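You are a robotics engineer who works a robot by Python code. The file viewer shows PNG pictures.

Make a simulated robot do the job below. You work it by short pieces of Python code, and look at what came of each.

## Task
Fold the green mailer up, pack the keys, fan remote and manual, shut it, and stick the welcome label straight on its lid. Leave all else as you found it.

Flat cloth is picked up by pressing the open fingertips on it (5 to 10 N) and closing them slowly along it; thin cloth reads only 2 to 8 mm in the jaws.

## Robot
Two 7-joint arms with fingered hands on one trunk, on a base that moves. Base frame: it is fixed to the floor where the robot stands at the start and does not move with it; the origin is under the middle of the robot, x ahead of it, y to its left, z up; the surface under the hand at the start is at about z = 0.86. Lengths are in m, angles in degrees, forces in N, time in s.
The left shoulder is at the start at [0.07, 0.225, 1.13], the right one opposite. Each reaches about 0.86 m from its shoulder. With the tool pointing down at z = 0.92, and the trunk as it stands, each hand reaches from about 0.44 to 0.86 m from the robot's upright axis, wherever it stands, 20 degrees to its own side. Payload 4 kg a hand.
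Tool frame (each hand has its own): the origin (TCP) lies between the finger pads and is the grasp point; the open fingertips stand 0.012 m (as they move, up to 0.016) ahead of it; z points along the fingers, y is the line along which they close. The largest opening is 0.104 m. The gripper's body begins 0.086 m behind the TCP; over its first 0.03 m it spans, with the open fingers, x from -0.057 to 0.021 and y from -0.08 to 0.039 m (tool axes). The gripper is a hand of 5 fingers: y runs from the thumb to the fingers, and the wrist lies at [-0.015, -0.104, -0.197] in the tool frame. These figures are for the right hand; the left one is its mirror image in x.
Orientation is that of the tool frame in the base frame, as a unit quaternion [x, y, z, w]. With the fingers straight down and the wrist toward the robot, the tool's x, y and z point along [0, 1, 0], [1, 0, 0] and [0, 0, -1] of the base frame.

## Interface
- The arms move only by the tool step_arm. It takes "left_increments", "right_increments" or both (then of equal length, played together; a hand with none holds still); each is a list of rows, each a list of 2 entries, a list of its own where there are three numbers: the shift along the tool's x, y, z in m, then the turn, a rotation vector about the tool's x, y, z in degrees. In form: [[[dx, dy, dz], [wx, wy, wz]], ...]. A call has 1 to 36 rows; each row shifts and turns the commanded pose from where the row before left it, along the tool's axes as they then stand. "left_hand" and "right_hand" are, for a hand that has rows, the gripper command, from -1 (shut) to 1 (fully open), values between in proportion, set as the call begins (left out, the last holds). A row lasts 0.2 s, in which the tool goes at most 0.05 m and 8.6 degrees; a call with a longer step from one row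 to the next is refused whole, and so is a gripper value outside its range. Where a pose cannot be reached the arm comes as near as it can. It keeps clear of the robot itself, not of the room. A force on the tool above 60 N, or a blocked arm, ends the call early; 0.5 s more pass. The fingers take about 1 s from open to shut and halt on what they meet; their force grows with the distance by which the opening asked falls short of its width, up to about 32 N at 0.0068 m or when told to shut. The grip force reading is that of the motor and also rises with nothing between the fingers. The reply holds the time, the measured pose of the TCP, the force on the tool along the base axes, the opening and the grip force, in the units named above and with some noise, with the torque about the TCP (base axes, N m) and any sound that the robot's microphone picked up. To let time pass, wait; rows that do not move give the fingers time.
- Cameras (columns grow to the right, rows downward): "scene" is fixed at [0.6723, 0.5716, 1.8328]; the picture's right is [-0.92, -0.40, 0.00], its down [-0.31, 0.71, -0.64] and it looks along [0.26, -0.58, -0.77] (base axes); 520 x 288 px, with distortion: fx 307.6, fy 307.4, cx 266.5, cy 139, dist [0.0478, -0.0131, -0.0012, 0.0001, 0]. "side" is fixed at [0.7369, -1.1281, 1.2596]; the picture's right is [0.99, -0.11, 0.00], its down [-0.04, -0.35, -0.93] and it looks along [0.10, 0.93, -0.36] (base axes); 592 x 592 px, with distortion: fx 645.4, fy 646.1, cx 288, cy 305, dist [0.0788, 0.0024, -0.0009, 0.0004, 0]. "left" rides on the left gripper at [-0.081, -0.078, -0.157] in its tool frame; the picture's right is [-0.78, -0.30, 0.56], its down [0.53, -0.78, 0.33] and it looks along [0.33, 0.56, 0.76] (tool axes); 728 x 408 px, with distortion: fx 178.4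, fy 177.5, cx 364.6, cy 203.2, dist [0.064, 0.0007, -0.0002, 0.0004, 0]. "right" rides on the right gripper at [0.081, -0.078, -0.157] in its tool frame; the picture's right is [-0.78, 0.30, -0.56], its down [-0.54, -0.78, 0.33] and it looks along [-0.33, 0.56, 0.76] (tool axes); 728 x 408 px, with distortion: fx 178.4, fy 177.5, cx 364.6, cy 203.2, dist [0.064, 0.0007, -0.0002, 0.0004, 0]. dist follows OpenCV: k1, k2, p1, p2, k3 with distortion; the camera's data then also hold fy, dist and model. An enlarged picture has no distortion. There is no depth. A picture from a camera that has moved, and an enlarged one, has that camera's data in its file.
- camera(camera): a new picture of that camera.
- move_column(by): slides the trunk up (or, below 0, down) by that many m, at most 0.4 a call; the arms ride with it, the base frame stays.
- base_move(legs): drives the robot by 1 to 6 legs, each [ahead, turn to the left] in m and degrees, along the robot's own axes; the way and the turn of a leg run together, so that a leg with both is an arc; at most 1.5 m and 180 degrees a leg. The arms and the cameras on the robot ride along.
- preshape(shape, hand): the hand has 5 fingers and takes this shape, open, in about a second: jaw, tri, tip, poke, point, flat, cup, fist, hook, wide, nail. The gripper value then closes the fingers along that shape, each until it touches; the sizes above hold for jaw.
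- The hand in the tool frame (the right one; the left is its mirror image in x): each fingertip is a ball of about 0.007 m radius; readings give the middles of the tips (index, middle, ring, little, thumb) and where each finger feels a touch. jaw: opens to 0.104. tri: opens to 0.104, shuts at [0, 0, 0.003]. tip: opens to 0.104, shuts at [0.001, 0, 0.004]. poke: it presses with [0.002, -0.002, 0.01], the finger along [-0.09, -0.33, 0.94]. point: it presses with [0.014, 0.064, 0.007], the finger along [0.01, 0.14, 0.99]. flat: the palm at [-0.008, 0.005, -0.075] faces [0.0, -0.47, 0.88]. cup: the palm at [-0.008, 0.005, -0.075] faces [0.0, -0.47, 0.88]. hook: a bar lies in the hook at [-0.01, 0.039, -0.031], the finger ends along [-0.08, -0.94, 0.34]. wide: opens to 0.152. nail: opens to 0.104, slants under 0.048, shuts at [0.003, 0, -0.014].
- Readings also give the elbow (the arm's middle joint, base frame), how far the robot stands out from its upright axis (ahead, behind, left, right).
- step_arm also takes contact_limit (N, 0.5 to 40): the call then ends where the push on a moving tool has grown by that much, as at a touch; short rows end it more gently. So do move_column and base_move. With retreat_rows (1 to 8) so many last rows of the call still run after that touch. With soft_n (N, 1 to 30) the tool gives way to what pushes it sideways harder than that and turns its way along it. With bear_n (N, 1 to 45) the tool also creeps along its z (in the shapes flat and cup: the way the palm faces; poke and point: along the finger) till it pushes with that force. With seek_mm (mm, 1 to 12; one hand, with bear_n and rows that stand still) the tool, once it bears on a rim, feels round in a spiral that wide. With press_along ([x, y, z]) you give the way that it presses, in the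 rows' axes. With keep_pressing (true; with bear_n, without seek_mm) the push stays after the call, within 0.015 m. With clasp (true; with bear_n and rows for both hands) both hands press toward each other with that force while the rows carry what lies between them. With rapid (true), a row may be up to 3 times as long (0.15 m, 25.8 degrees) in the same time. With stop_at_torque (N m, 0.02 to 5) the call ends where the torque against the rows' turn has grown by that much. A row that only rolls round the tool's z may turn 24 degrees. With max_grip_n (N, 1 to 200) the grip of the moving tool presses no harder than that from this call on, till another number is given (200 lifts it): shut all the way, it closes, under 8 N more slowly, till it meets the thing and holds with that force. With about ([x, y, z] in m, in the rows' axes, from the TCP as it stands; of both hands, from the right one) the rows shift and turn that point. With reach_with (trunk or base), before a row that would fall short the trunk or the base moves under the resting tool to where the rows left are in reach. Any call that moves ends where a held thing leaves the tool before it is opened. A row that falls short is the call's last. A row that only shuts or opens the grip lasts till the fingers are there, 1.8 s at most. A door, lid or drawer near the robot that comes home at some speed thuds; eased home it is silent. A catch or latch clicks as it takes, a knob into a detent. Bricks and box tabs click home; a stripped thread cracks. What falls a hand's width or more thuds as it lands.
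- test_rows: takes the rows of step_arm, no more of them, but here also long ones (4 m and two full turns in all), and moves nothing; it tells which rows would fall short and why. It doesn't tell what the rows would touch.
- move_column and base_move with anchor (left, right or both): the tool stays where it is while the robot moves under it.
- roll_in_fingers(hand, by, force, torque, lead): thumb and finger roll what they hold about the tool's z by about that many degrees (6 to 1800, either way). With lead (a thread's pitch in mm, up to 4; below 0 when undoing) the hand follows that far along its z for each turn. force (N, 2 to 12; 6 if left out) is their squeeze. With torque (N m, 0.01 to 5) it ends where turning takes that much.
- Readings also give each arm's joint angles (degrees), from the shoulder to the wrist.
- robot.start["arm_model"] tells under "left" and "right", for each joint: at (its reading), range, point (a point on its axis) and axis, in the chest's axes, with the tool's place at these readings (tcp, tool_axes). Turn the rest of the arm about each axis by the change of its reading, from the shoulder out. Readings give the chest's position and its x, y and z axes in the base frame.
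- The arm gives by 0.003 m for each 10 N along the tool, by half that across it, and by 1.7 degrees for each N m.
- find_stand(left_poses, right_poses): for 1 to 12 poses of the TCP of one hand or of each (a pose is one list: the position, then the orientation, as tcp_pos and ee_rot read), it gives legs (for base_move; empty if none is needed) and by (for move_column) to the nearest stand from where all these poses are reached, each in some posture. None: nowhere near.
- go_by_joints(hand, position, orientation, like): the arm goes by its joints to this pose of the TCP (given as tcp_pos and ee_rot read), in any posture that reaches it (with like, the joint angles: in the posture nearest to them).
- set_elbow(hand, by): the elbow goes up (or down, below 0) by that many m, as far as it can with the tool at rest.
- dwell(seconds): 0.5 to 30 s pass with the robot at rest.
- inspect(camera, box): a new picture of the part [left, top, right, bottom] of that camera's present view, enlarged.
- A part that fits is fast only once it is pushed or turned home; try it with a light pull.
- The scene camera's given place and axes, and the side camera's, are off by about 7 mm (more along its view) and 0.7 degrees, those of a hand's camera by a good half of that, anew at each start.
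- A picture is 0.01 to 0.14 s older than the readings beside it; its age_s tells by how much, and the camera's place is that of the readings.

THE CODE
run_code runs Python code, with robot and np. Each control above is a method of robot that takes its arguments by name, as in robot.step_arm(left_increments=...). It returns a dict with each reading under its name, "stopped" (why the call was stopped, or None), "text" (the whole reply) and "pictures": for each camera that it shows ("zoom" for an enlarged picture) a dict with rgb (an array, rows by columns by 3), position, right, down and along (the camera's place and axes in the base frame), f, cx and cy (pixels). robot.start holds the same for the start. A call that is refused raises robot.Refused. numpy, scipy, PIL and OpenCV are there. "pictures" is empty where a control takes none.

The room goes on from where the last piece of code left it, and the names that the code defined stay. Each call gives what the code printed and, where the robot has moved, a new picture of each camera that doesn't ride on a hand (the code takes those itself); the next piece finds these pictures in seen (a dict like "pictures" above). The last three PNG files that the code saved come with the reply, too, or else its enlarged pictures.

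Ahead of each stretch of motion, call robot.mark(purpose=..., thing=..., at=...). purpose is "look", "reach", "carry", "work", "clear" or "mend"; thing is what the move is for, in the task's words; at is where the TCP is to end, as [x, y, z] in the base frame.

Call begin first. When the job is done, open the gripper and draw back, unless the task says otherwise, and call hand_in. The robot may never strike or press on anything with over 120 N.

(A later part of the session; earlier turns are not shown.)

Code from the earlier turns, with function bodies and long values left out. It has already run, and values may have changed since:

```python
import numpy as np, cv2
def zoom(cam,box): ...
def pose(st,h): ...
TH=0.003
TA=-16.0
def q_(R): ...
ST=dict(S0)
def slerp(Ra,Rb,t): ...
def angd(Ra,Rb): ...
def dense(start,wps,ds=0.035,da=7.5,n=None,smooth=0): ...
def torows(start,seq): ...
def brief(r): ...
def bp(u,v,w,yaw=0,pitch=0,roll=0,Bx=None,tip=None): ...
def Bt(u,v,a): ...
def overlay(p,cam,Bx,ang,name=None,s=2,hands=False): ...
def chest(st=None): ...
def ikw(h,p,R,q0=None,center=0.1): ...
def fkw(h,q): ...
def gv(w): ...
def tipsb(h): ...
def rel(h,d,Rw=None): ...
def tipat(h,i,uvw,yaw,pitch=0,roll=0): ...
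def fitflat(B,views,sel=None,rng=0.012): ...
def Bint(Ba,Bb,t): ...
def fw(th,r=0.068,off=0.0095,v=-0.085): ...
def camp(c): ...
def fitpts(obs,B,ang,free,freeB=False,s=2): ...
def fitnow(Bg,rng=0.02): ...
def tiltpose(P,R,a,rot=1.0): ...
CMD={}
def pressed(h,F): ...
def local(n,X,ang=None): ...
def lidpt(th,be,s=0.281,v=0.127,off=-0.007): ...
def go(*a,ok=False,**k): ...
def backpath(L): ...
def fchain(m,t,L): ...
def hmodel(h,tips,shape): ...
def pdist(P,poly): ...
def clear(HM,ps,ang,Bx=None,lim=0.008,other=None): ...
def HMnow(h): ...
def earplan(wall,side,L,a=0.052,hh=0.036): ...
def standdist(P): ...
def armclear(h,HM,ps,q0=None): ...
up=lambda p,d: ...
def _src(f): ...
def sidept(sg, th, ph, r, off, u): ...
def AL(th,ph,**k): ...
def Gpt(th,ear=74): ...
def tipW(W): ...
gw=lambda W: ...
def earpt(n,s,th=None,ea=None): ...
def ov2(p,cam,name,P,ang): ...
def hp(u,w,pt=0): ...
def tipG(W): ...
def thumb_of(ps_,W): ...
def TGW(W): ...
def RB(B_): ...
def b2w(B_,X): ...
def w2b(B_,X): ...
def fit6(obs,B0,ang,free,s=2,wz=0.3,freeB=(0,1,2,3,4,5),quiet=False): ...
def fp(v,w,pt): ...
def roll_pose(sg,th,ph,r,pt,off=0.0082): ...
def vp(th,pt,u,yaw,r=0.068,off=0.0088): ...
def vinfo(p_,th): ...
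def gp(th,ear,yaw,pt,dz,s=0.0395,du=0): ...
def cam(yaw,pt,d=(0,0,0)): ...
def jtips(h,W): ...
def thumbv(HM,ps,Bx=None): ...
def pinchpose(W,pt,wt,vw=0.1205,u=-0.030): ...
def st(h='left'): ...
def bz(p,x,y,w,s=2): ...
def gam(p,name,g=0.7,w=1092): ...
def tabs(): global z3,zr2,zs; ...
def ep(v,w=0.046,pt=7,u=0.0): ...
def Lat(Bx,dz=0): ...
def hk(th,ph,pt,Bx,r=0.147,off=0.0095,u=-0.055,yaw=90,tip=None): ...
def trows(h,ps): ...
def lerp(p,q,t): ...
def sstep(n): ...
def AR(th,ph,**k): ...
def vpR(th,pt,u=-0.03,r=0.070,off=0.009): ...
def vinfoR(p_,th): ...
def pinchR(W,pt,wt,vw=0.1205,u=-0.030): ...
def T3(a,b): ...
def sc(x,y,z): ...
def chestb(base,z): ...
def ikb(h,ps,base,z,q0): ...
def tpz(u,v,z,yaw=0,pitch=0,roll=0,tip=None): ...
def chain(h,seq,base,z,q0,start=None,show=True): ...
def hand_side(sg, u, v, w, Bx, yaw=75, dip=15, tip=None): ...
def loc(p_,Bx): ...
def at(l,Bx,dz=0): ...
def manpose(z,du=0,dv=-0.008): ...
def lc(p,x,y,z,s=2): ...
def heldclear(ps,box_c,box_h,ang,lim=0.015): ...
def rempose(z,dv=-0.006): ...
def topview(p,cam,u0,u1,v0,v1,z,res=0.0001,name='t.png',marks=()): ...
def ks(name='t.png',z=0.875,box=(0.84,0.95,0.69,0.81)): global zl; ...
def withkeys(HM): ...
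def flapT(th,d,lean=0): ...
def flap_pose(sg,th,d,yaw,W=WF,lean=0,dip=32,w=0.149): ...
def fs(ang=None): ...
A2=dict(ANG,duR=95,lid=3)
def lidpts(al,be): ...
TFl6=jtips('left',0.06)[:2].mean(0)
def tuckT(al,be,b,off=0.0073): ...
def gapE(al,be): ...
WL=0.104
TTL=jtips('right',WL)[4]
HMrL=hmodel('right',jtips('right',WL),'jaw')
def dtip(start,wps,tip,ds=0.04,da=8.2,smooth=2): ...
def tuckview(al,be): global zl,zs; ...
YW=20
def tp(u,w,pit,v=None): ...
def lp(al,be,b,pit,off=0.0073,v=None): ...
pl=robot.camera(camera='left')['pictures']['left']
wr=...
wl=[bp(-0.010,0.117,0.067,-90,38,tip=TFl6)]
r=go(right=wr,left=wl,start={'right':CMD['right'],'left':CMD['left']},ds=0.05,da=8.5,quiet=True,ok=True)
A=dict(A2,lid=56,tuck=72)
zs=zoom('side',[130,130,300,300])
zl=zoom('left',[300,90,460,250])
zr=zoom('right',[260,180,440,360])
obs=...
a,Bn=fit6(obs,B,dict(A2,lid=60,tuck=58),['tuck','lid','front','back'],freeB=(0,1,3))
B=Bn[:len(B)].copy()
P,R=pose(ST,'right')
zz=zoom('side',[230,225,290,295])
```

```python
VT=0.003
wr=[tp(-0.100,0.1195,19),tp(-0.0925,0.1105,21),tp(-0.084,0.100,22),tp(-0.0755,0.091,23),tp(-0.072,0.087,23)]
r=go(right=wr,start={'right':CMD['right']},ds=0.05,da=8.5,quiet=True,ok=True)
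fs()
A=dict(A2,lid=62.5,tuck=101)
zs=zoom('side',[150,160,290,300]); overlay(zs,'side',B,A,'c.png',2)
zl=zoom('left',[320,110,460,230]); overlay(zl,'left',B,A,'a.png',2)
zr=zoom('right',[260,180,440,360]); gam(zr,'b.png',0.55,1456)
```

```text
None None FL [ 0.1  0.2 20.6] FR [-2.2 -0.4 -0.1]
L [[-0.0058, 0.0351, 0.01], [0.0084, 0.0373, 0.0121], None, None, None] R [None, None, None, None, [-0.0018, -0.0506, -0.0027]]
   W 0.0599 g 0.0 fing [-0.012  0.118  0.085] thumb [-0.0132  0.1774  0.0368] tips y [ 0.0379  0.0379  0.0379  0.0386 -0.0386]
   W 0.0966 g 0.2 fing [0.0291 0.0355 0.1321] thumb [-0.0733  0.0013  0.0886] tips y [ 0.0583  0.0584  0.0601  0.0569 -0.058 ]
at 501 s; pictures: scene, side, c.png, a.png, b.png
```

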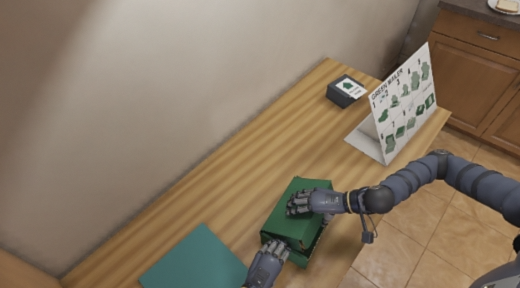

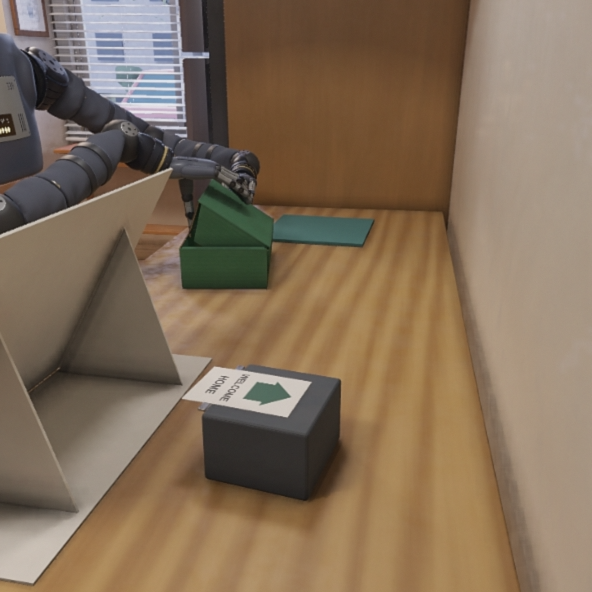

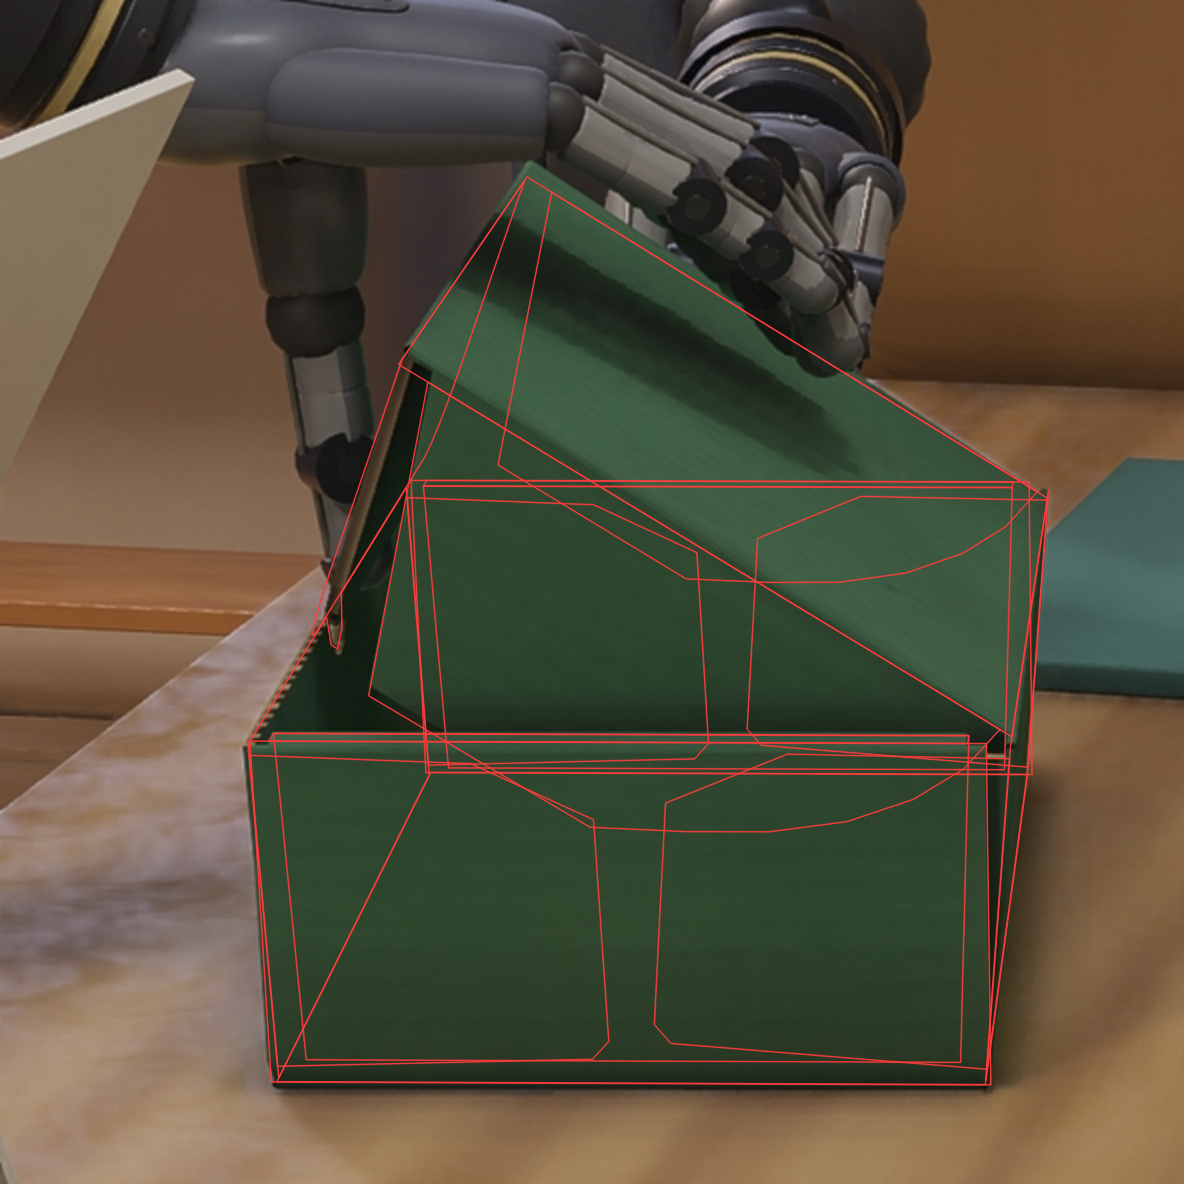

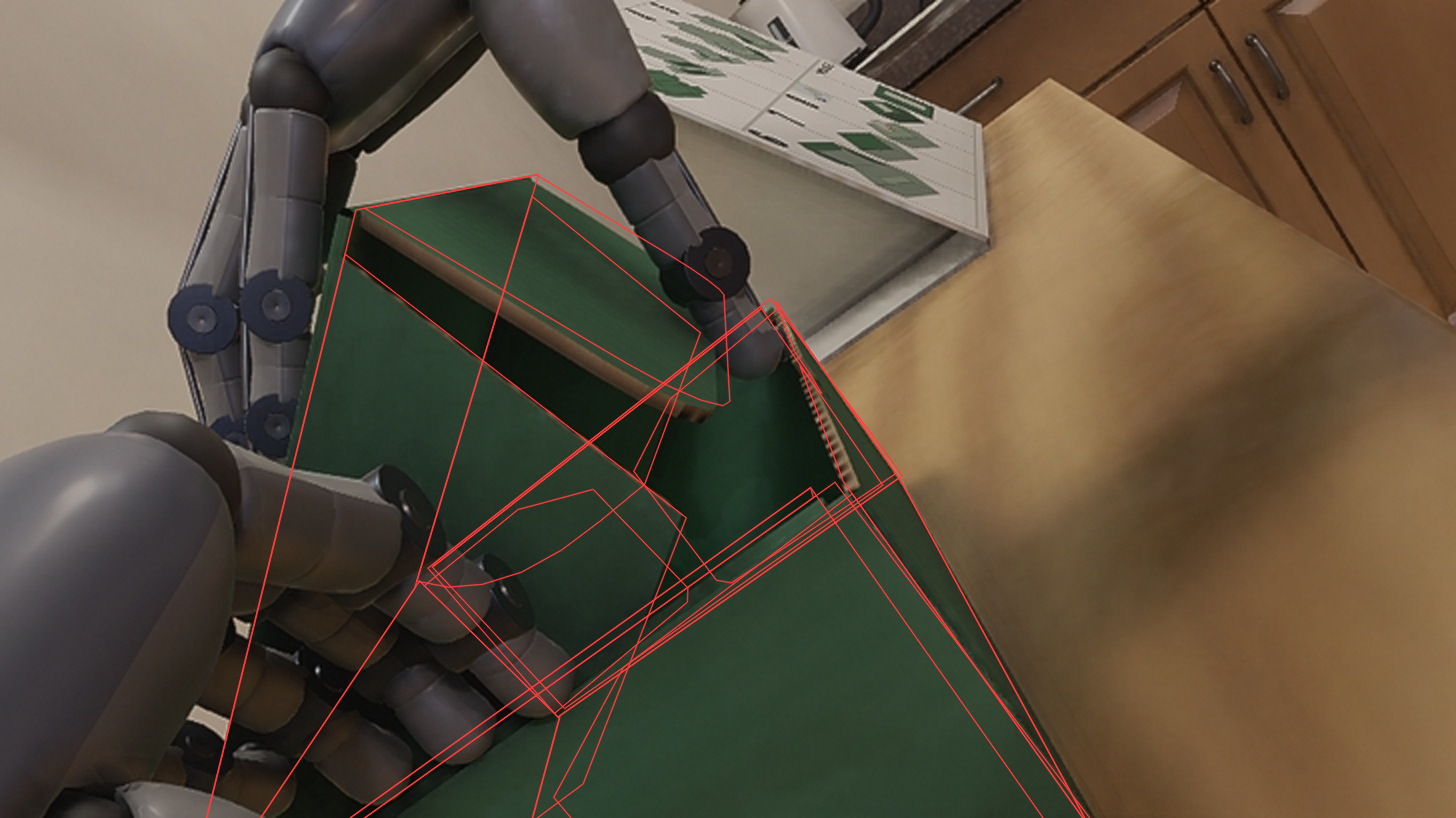

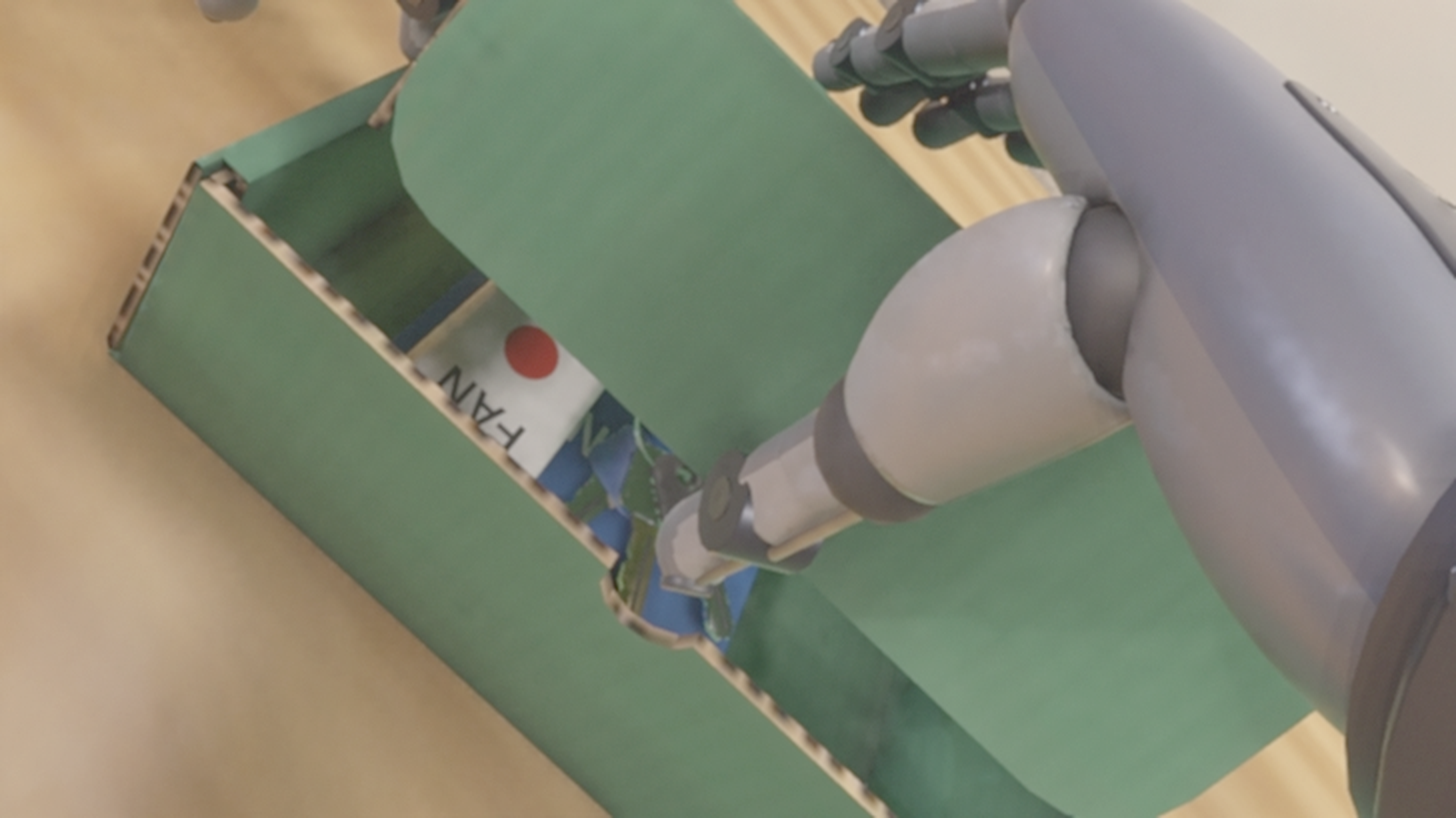

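```python
VT=0.002
wr=[tp(-0.0735,0.080,21),tp(-0.0745,0.0755,18),tp(-0.0755,0.0745,14.5),tp(-0.077,0.0745,11.5)]
r=go(right=wr,start={'right':CMD['right']},ds=0.05,da=8.5,quiet=True,ok=True)
fs(); P,R=pose(ST,'right'); print([w2b(B,P+R@np.array(t)).round(4) for t in (r.get('right_touch') or []) if t])
A=dict(A2,lid=73,tuck=103)
zs=zoom('side',[150,160,290,300]); overlay(zs,'side',B,A,'c.png',2)
zl=zoom('left',[320,110,460,230]); overlay(zl,'left',B,A,'a.png',2)
zr=zoom('right',[260,180,440,360]); gam(zr,'b.png',0.55,1456)
```

```text
None None FL [ 1.5 -0.8 22.3] FR [-2.5 -0.5  2.8]
L [None, [0.008, 0.0371, 0.0125], None, None, None] R [[0.0064, 0.0568, 0.0077], [-0.0094, 0.0574, 0.0083], None, None, [-0.0016, -0.0549, 0.0039]]
   W 0.0597 g 0.1 fing [-0.0122  0.1182  0.0853] thumb [-0.0127  0.1769  0.0373] tips y [ 0.0379  0.0367  0.0379  0.0386 -0.0386]
   W 0.0963 g 0.1 fing [0.0326 0.0385 0.1004] thumb [-0.0791 -0.001   0.0768] tips y [ 0.0591  0.06    0.0601  0.0569 -0.0613]
[array([0.028 , 0.0462, 0.0952]), array([0.0341, 0.0317, 0.0947]), array([-0.0725,  0.0007,  0.0755])]
at 507 s; pictures: scene, side, c.png, a.png, b.png
```

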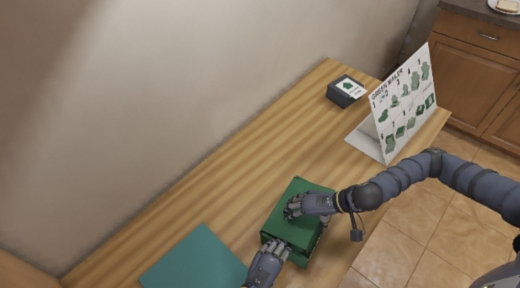

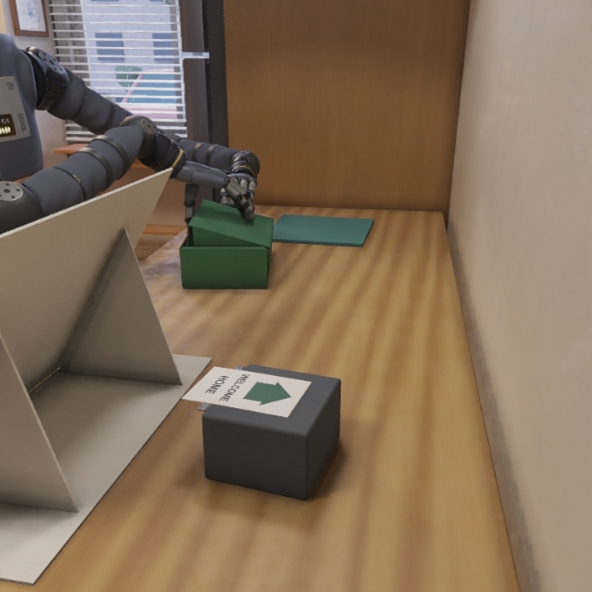

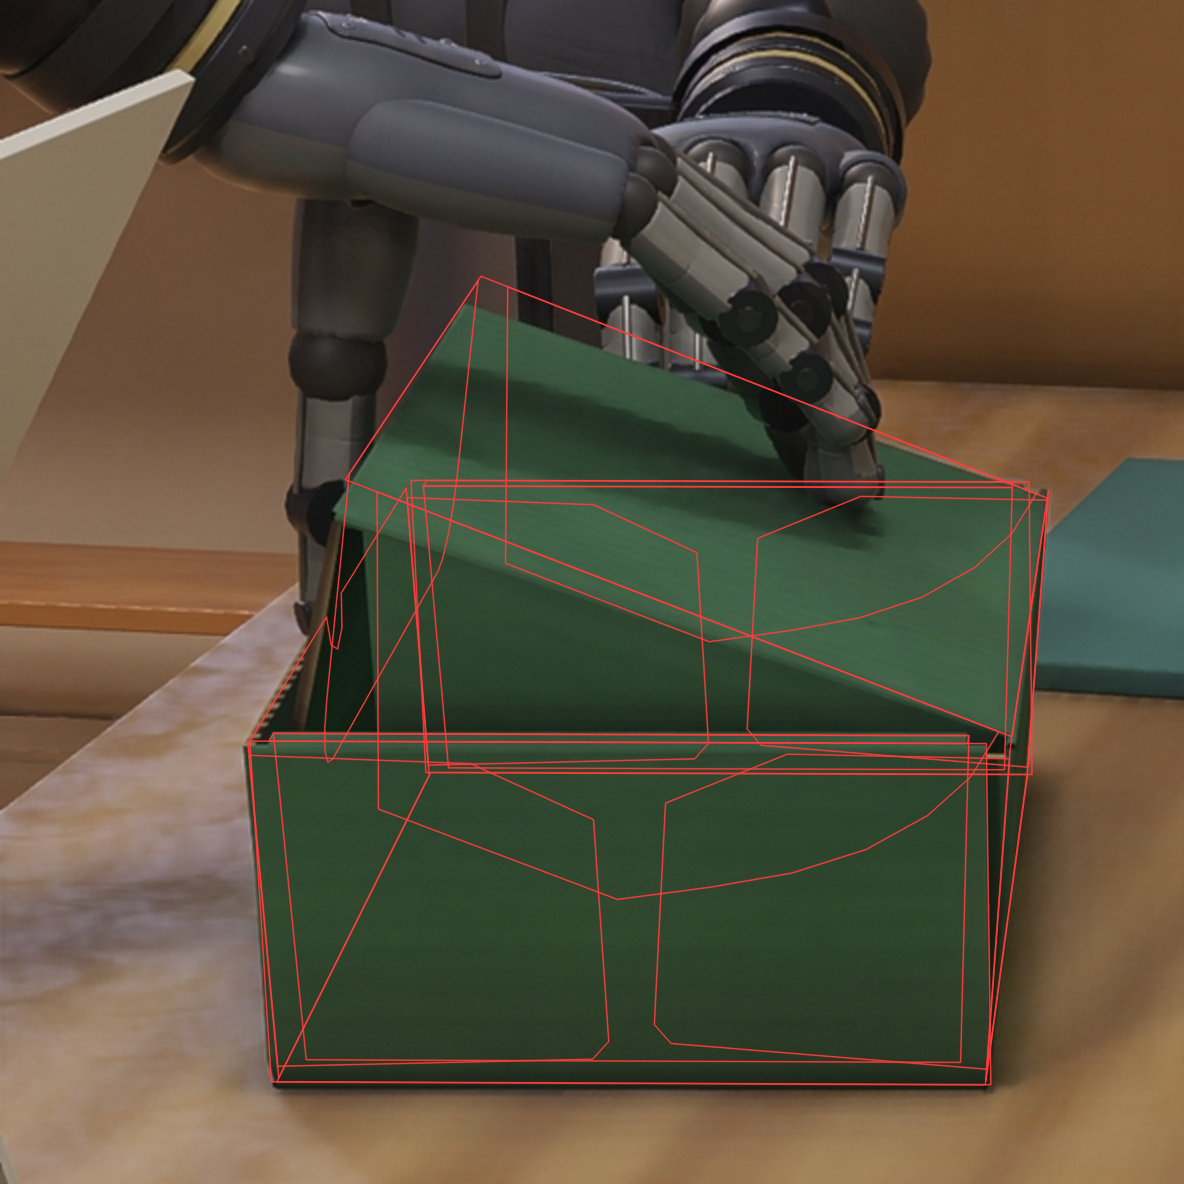

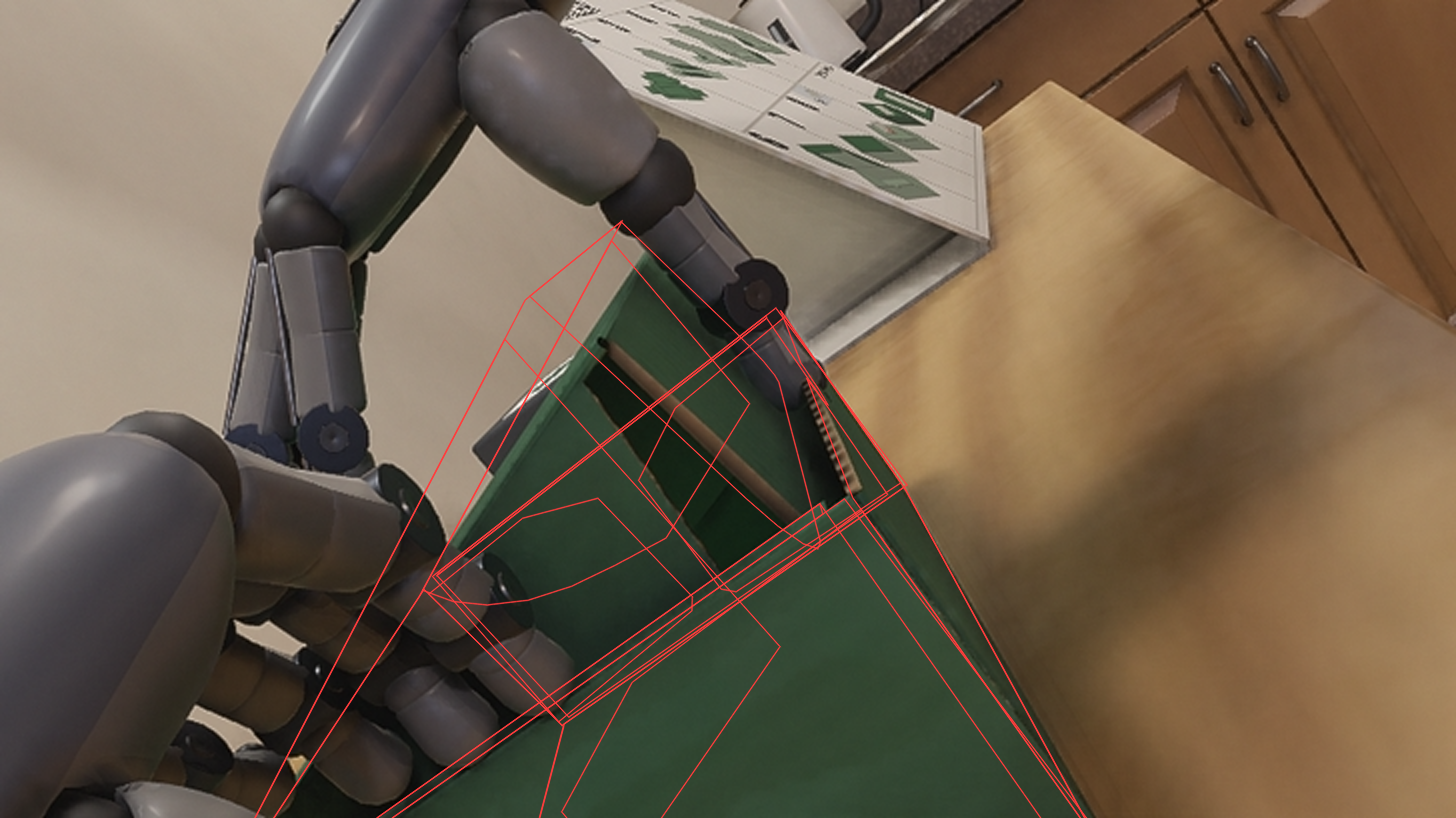

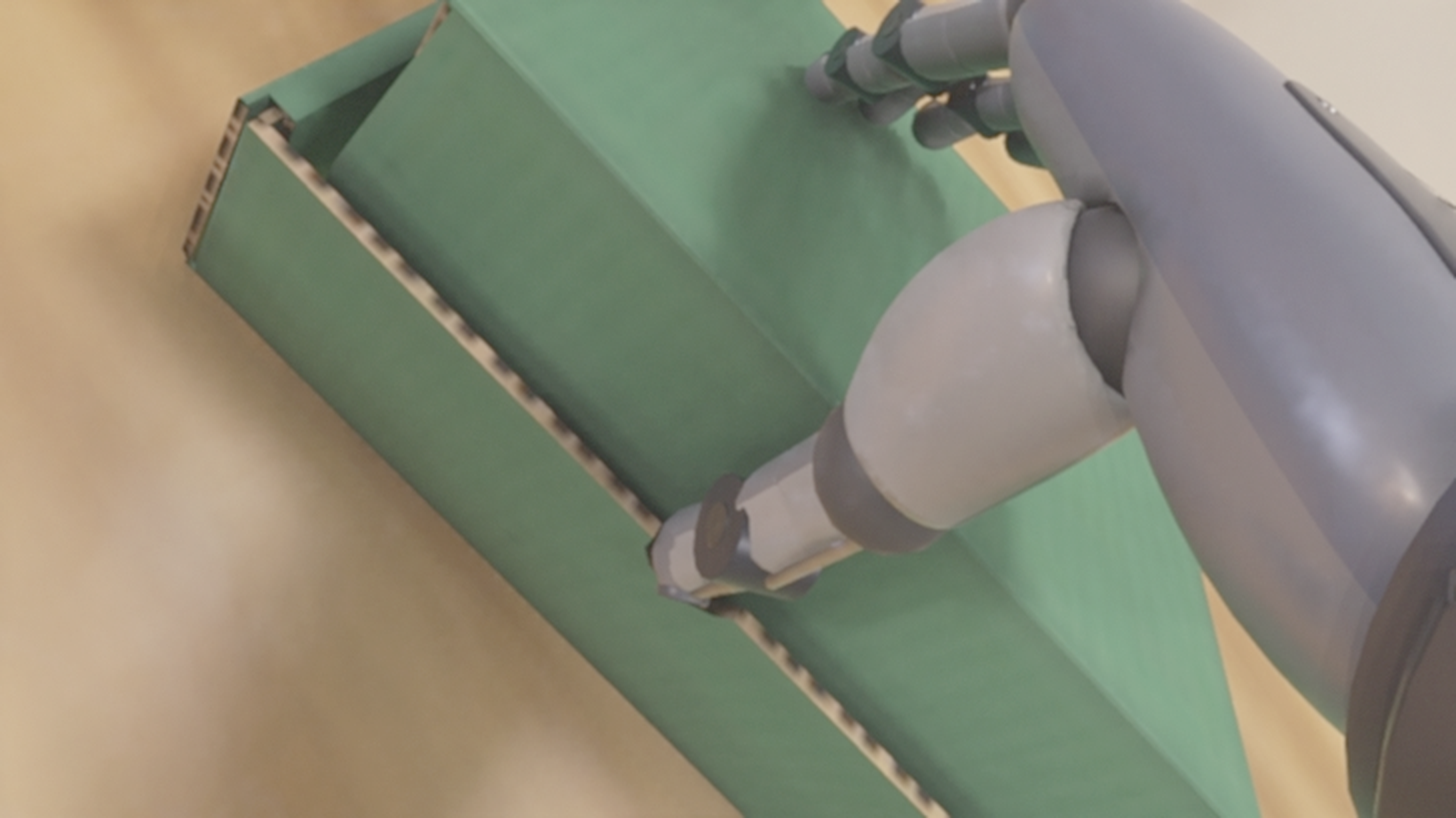

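```python
TFL=jtips('right',WL)[:2].mean(0); print(TFL,w2b(B,CMD['right'][0]+CMD['right'][1]@TFL))
def fp(u,w,pit,v=0.04): return bp(u,v,w,YW,pit,tip=TFL)
wr=[fp(0.024,0.0975,11),fp(0.008,0.094,10),fp(-0.010,0.090,9),fp(-0.026,0.087,8),fp(-0.038,0.0845,8)]
robot.mark(purpose='work',thing='mailer lid',at=[float(x) for x in wr[-1][0]])
r=go(right=wr,start={'right':CMD['right']},ds=0.05,da=8.5,quiet=True,ok=True)
fs(); P,R=pose(ST,'right'); print([w2b(B,P+R@np.array(t)).round(4) for t in (r.get('right_touch') or []) if t]); print(ST['right_joint angles'])
A=dict(A2,lid=90,tuck=90,back=89.5)
zs=zoom('side',[150,180,290,300]); gam(zs,'c.png',0.7,1184)
zl=zoom('left',[320,130,460,250]); gam(zl,'a.png',0.55,1456)
zr=zoom('right',[240,130,460,330]); gam(zr,'b.png',0.55,1456)
```

```text
[-0.0025  0.059   0.0035] [0.0337 0.0396 0.0968]
None None FL [-1.2  0.1 21.6] FR [-0.1 -0.9 -0.3]
L [[-0.006, 0.0348, 0.0098], [0.009, 0.0375, 0.0119], None, None, None] R None
   W 0.0607 g 0.0 fing [-0.0125  0.1184  0.0845] thumb [-0.013   0.1773  0.0372] tips y [ 0.0371  0.0367  0.0379  0.0386 -0.0386]
   W 0.1018 g 0.1 fing [-0.0392  0.0409  0.084 ] thumb [-0.1504  0.0037  0.0688] tips y [ 0.0581  0.06    0.0601  0.0569 -0.0591]
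[]
[53.0, 32.0, -67.9, 126.7, 28.5, -81.0, 53.4]
at 510 s; pictures: scene, side, c.png, a.png, b.png
```

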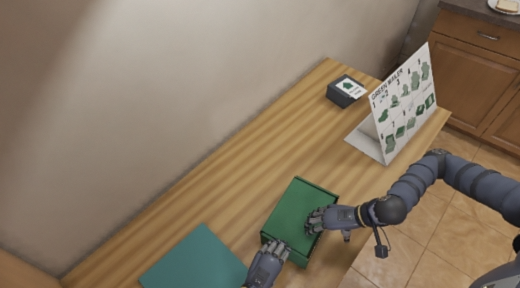

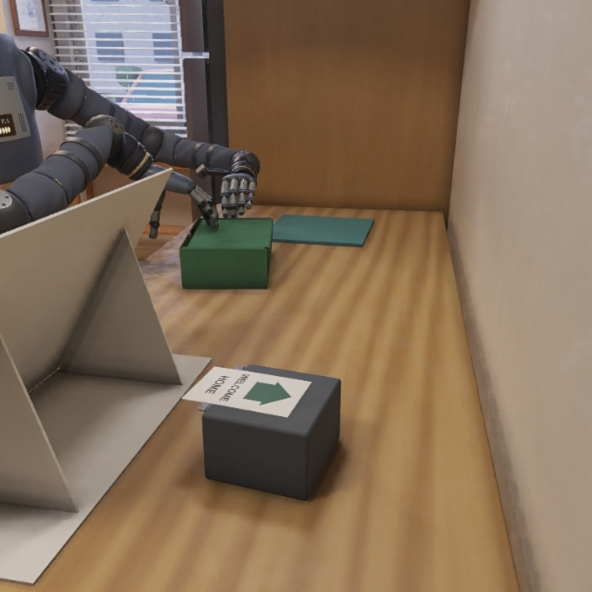

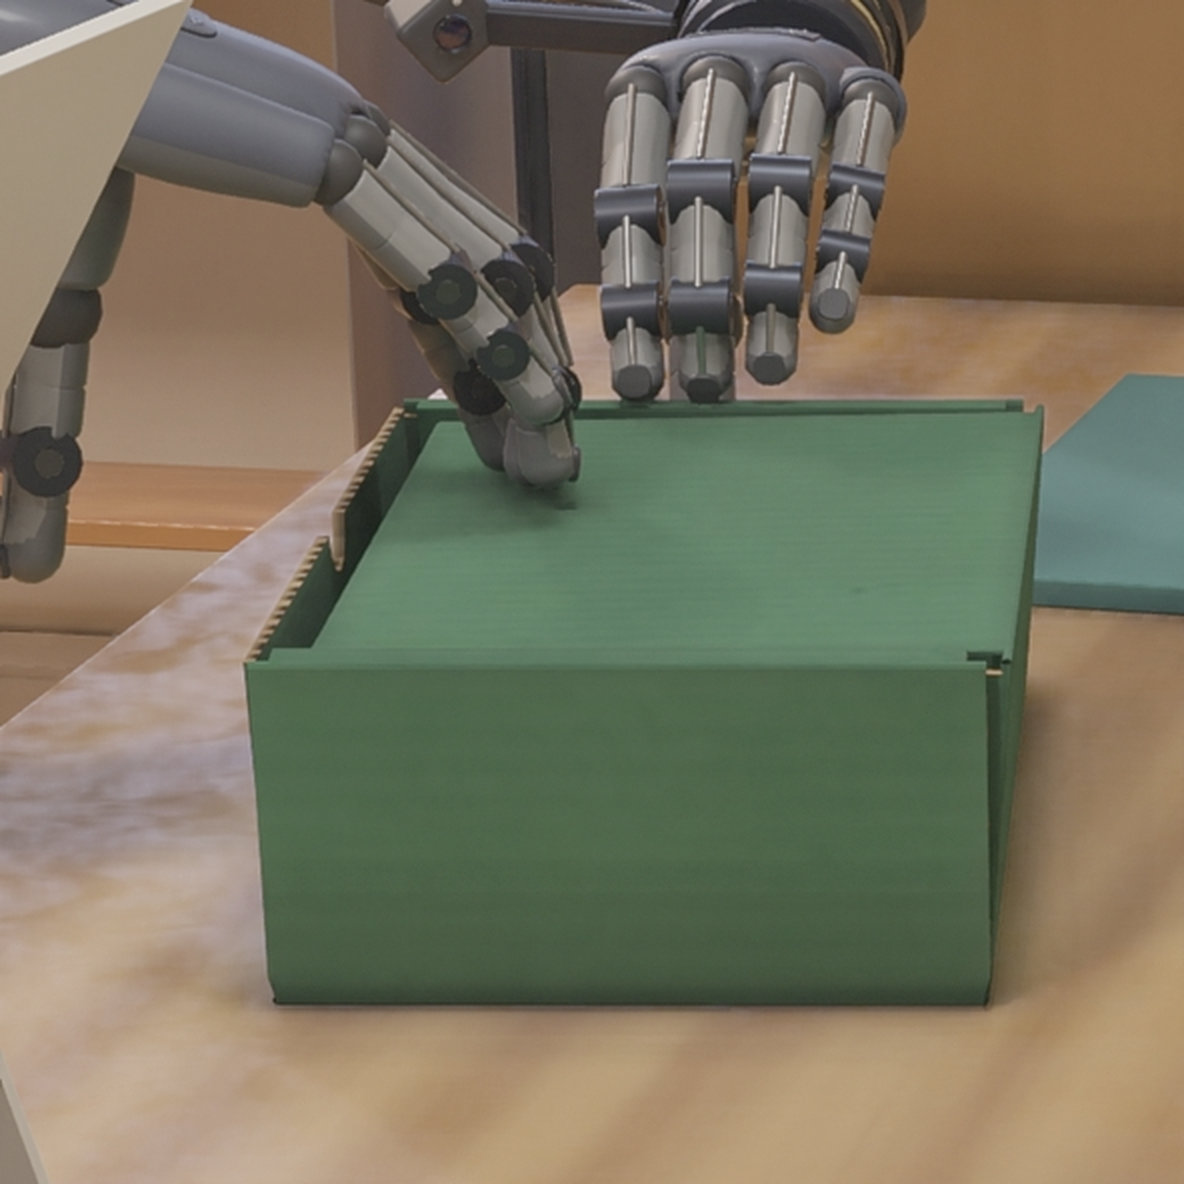

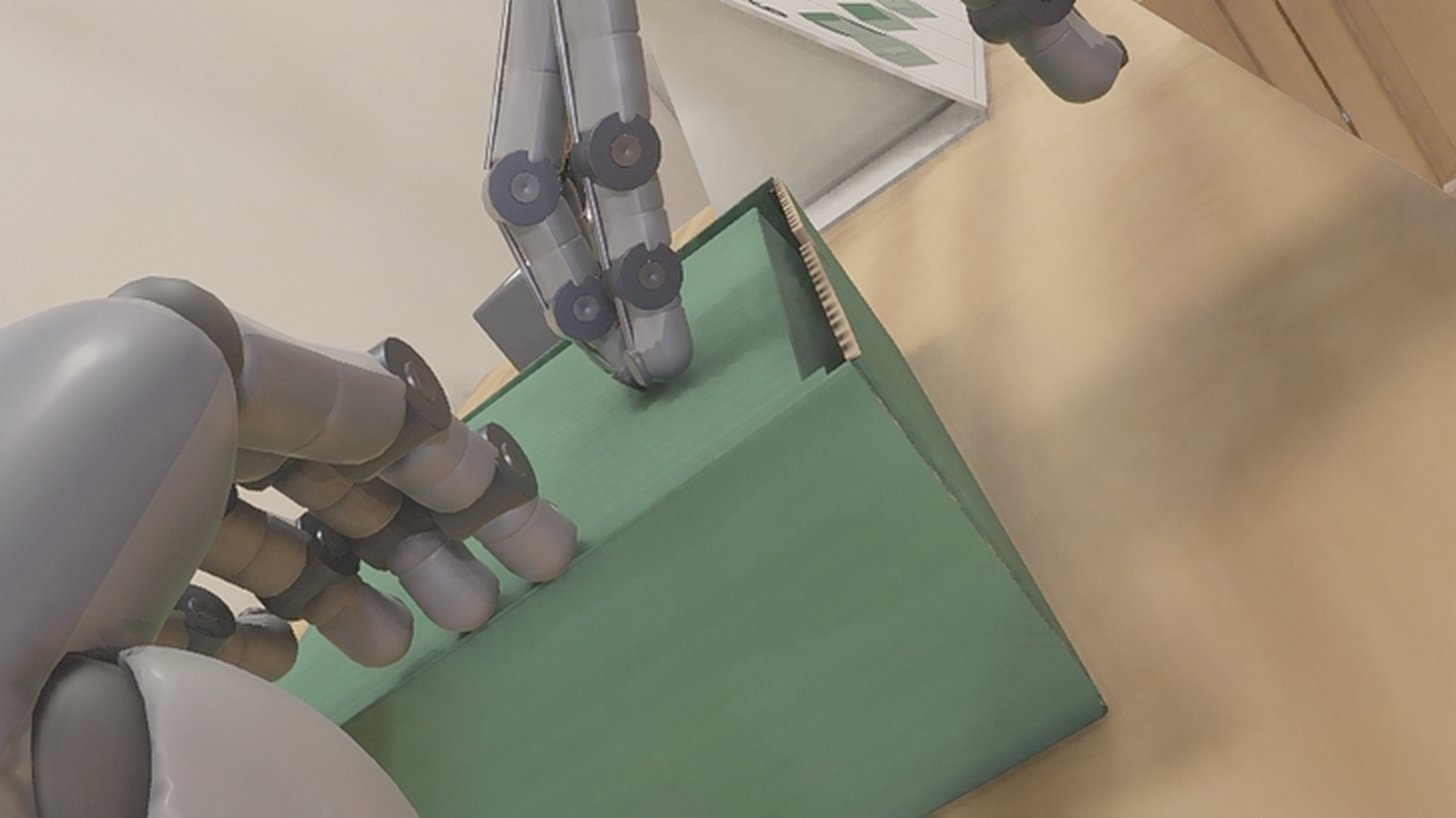

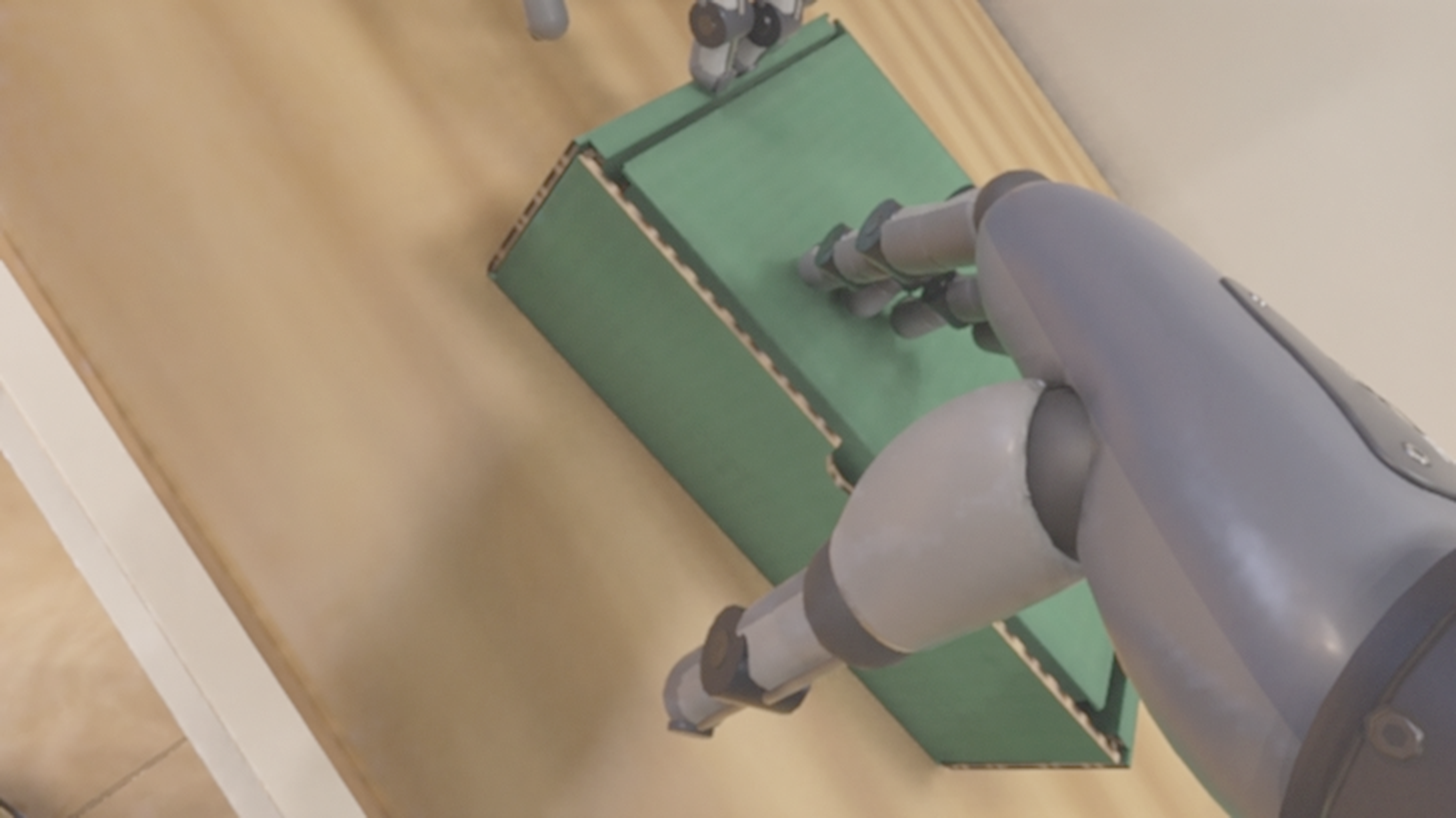

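```python
wr=[fp(-0.036,0.080,8),fp(-0.037,0.0745,8),fp(-0.043,0.0735,8),fp(-0.049,0.0735,8),fp(-0.053,0.0735,8)]
r=go(right=wr,start={'right':CMD['right']},ds=0.05,da=8.5,quiet=True,ok=True)
fs(); P,R=pose(ST,'right'); print([w2b(B,P+R@np.array(t)).round(4) for t in (r.get('right_touch') or []) if t])
zs=zoom('side',[150,180,290,300]); gam(zs,'c.png',0.7,1184)
zr=zoom('right',[240,130,460,330]); gam(zr,'b.png',0.55,1456)
```

```text
None None FL [ 0.  -0.2 21.2] FR [ 3.  -0.   7.1]
L [[-0.0056, 0.0351, 0.0099], [0.0094, 0.0367, 0.0125], None, None, None] R [None, [-0.0133, 0.0682, 0.0103], None, None, None]
   W 0.0602 g 0.1 fing [-0.0124  0.1183  0.0843] thumb [-0.0131  0.1773  0.0372] tips y [ 0.0371  0.0367  0.0379  0.0386 -0.0386]
   W 0.0982 g 0.0 fing [-0.0499  0.0429  0.0811] thumb [-0.1626  0.0044  0.0621] tips y [ 0.0595  0.0635  0.0601  0.0569 -0.0591]
[array([-0.0389,  0.0357,  0.0749])]
at 512 s; pictures: scene, side, c.png, b.png
```

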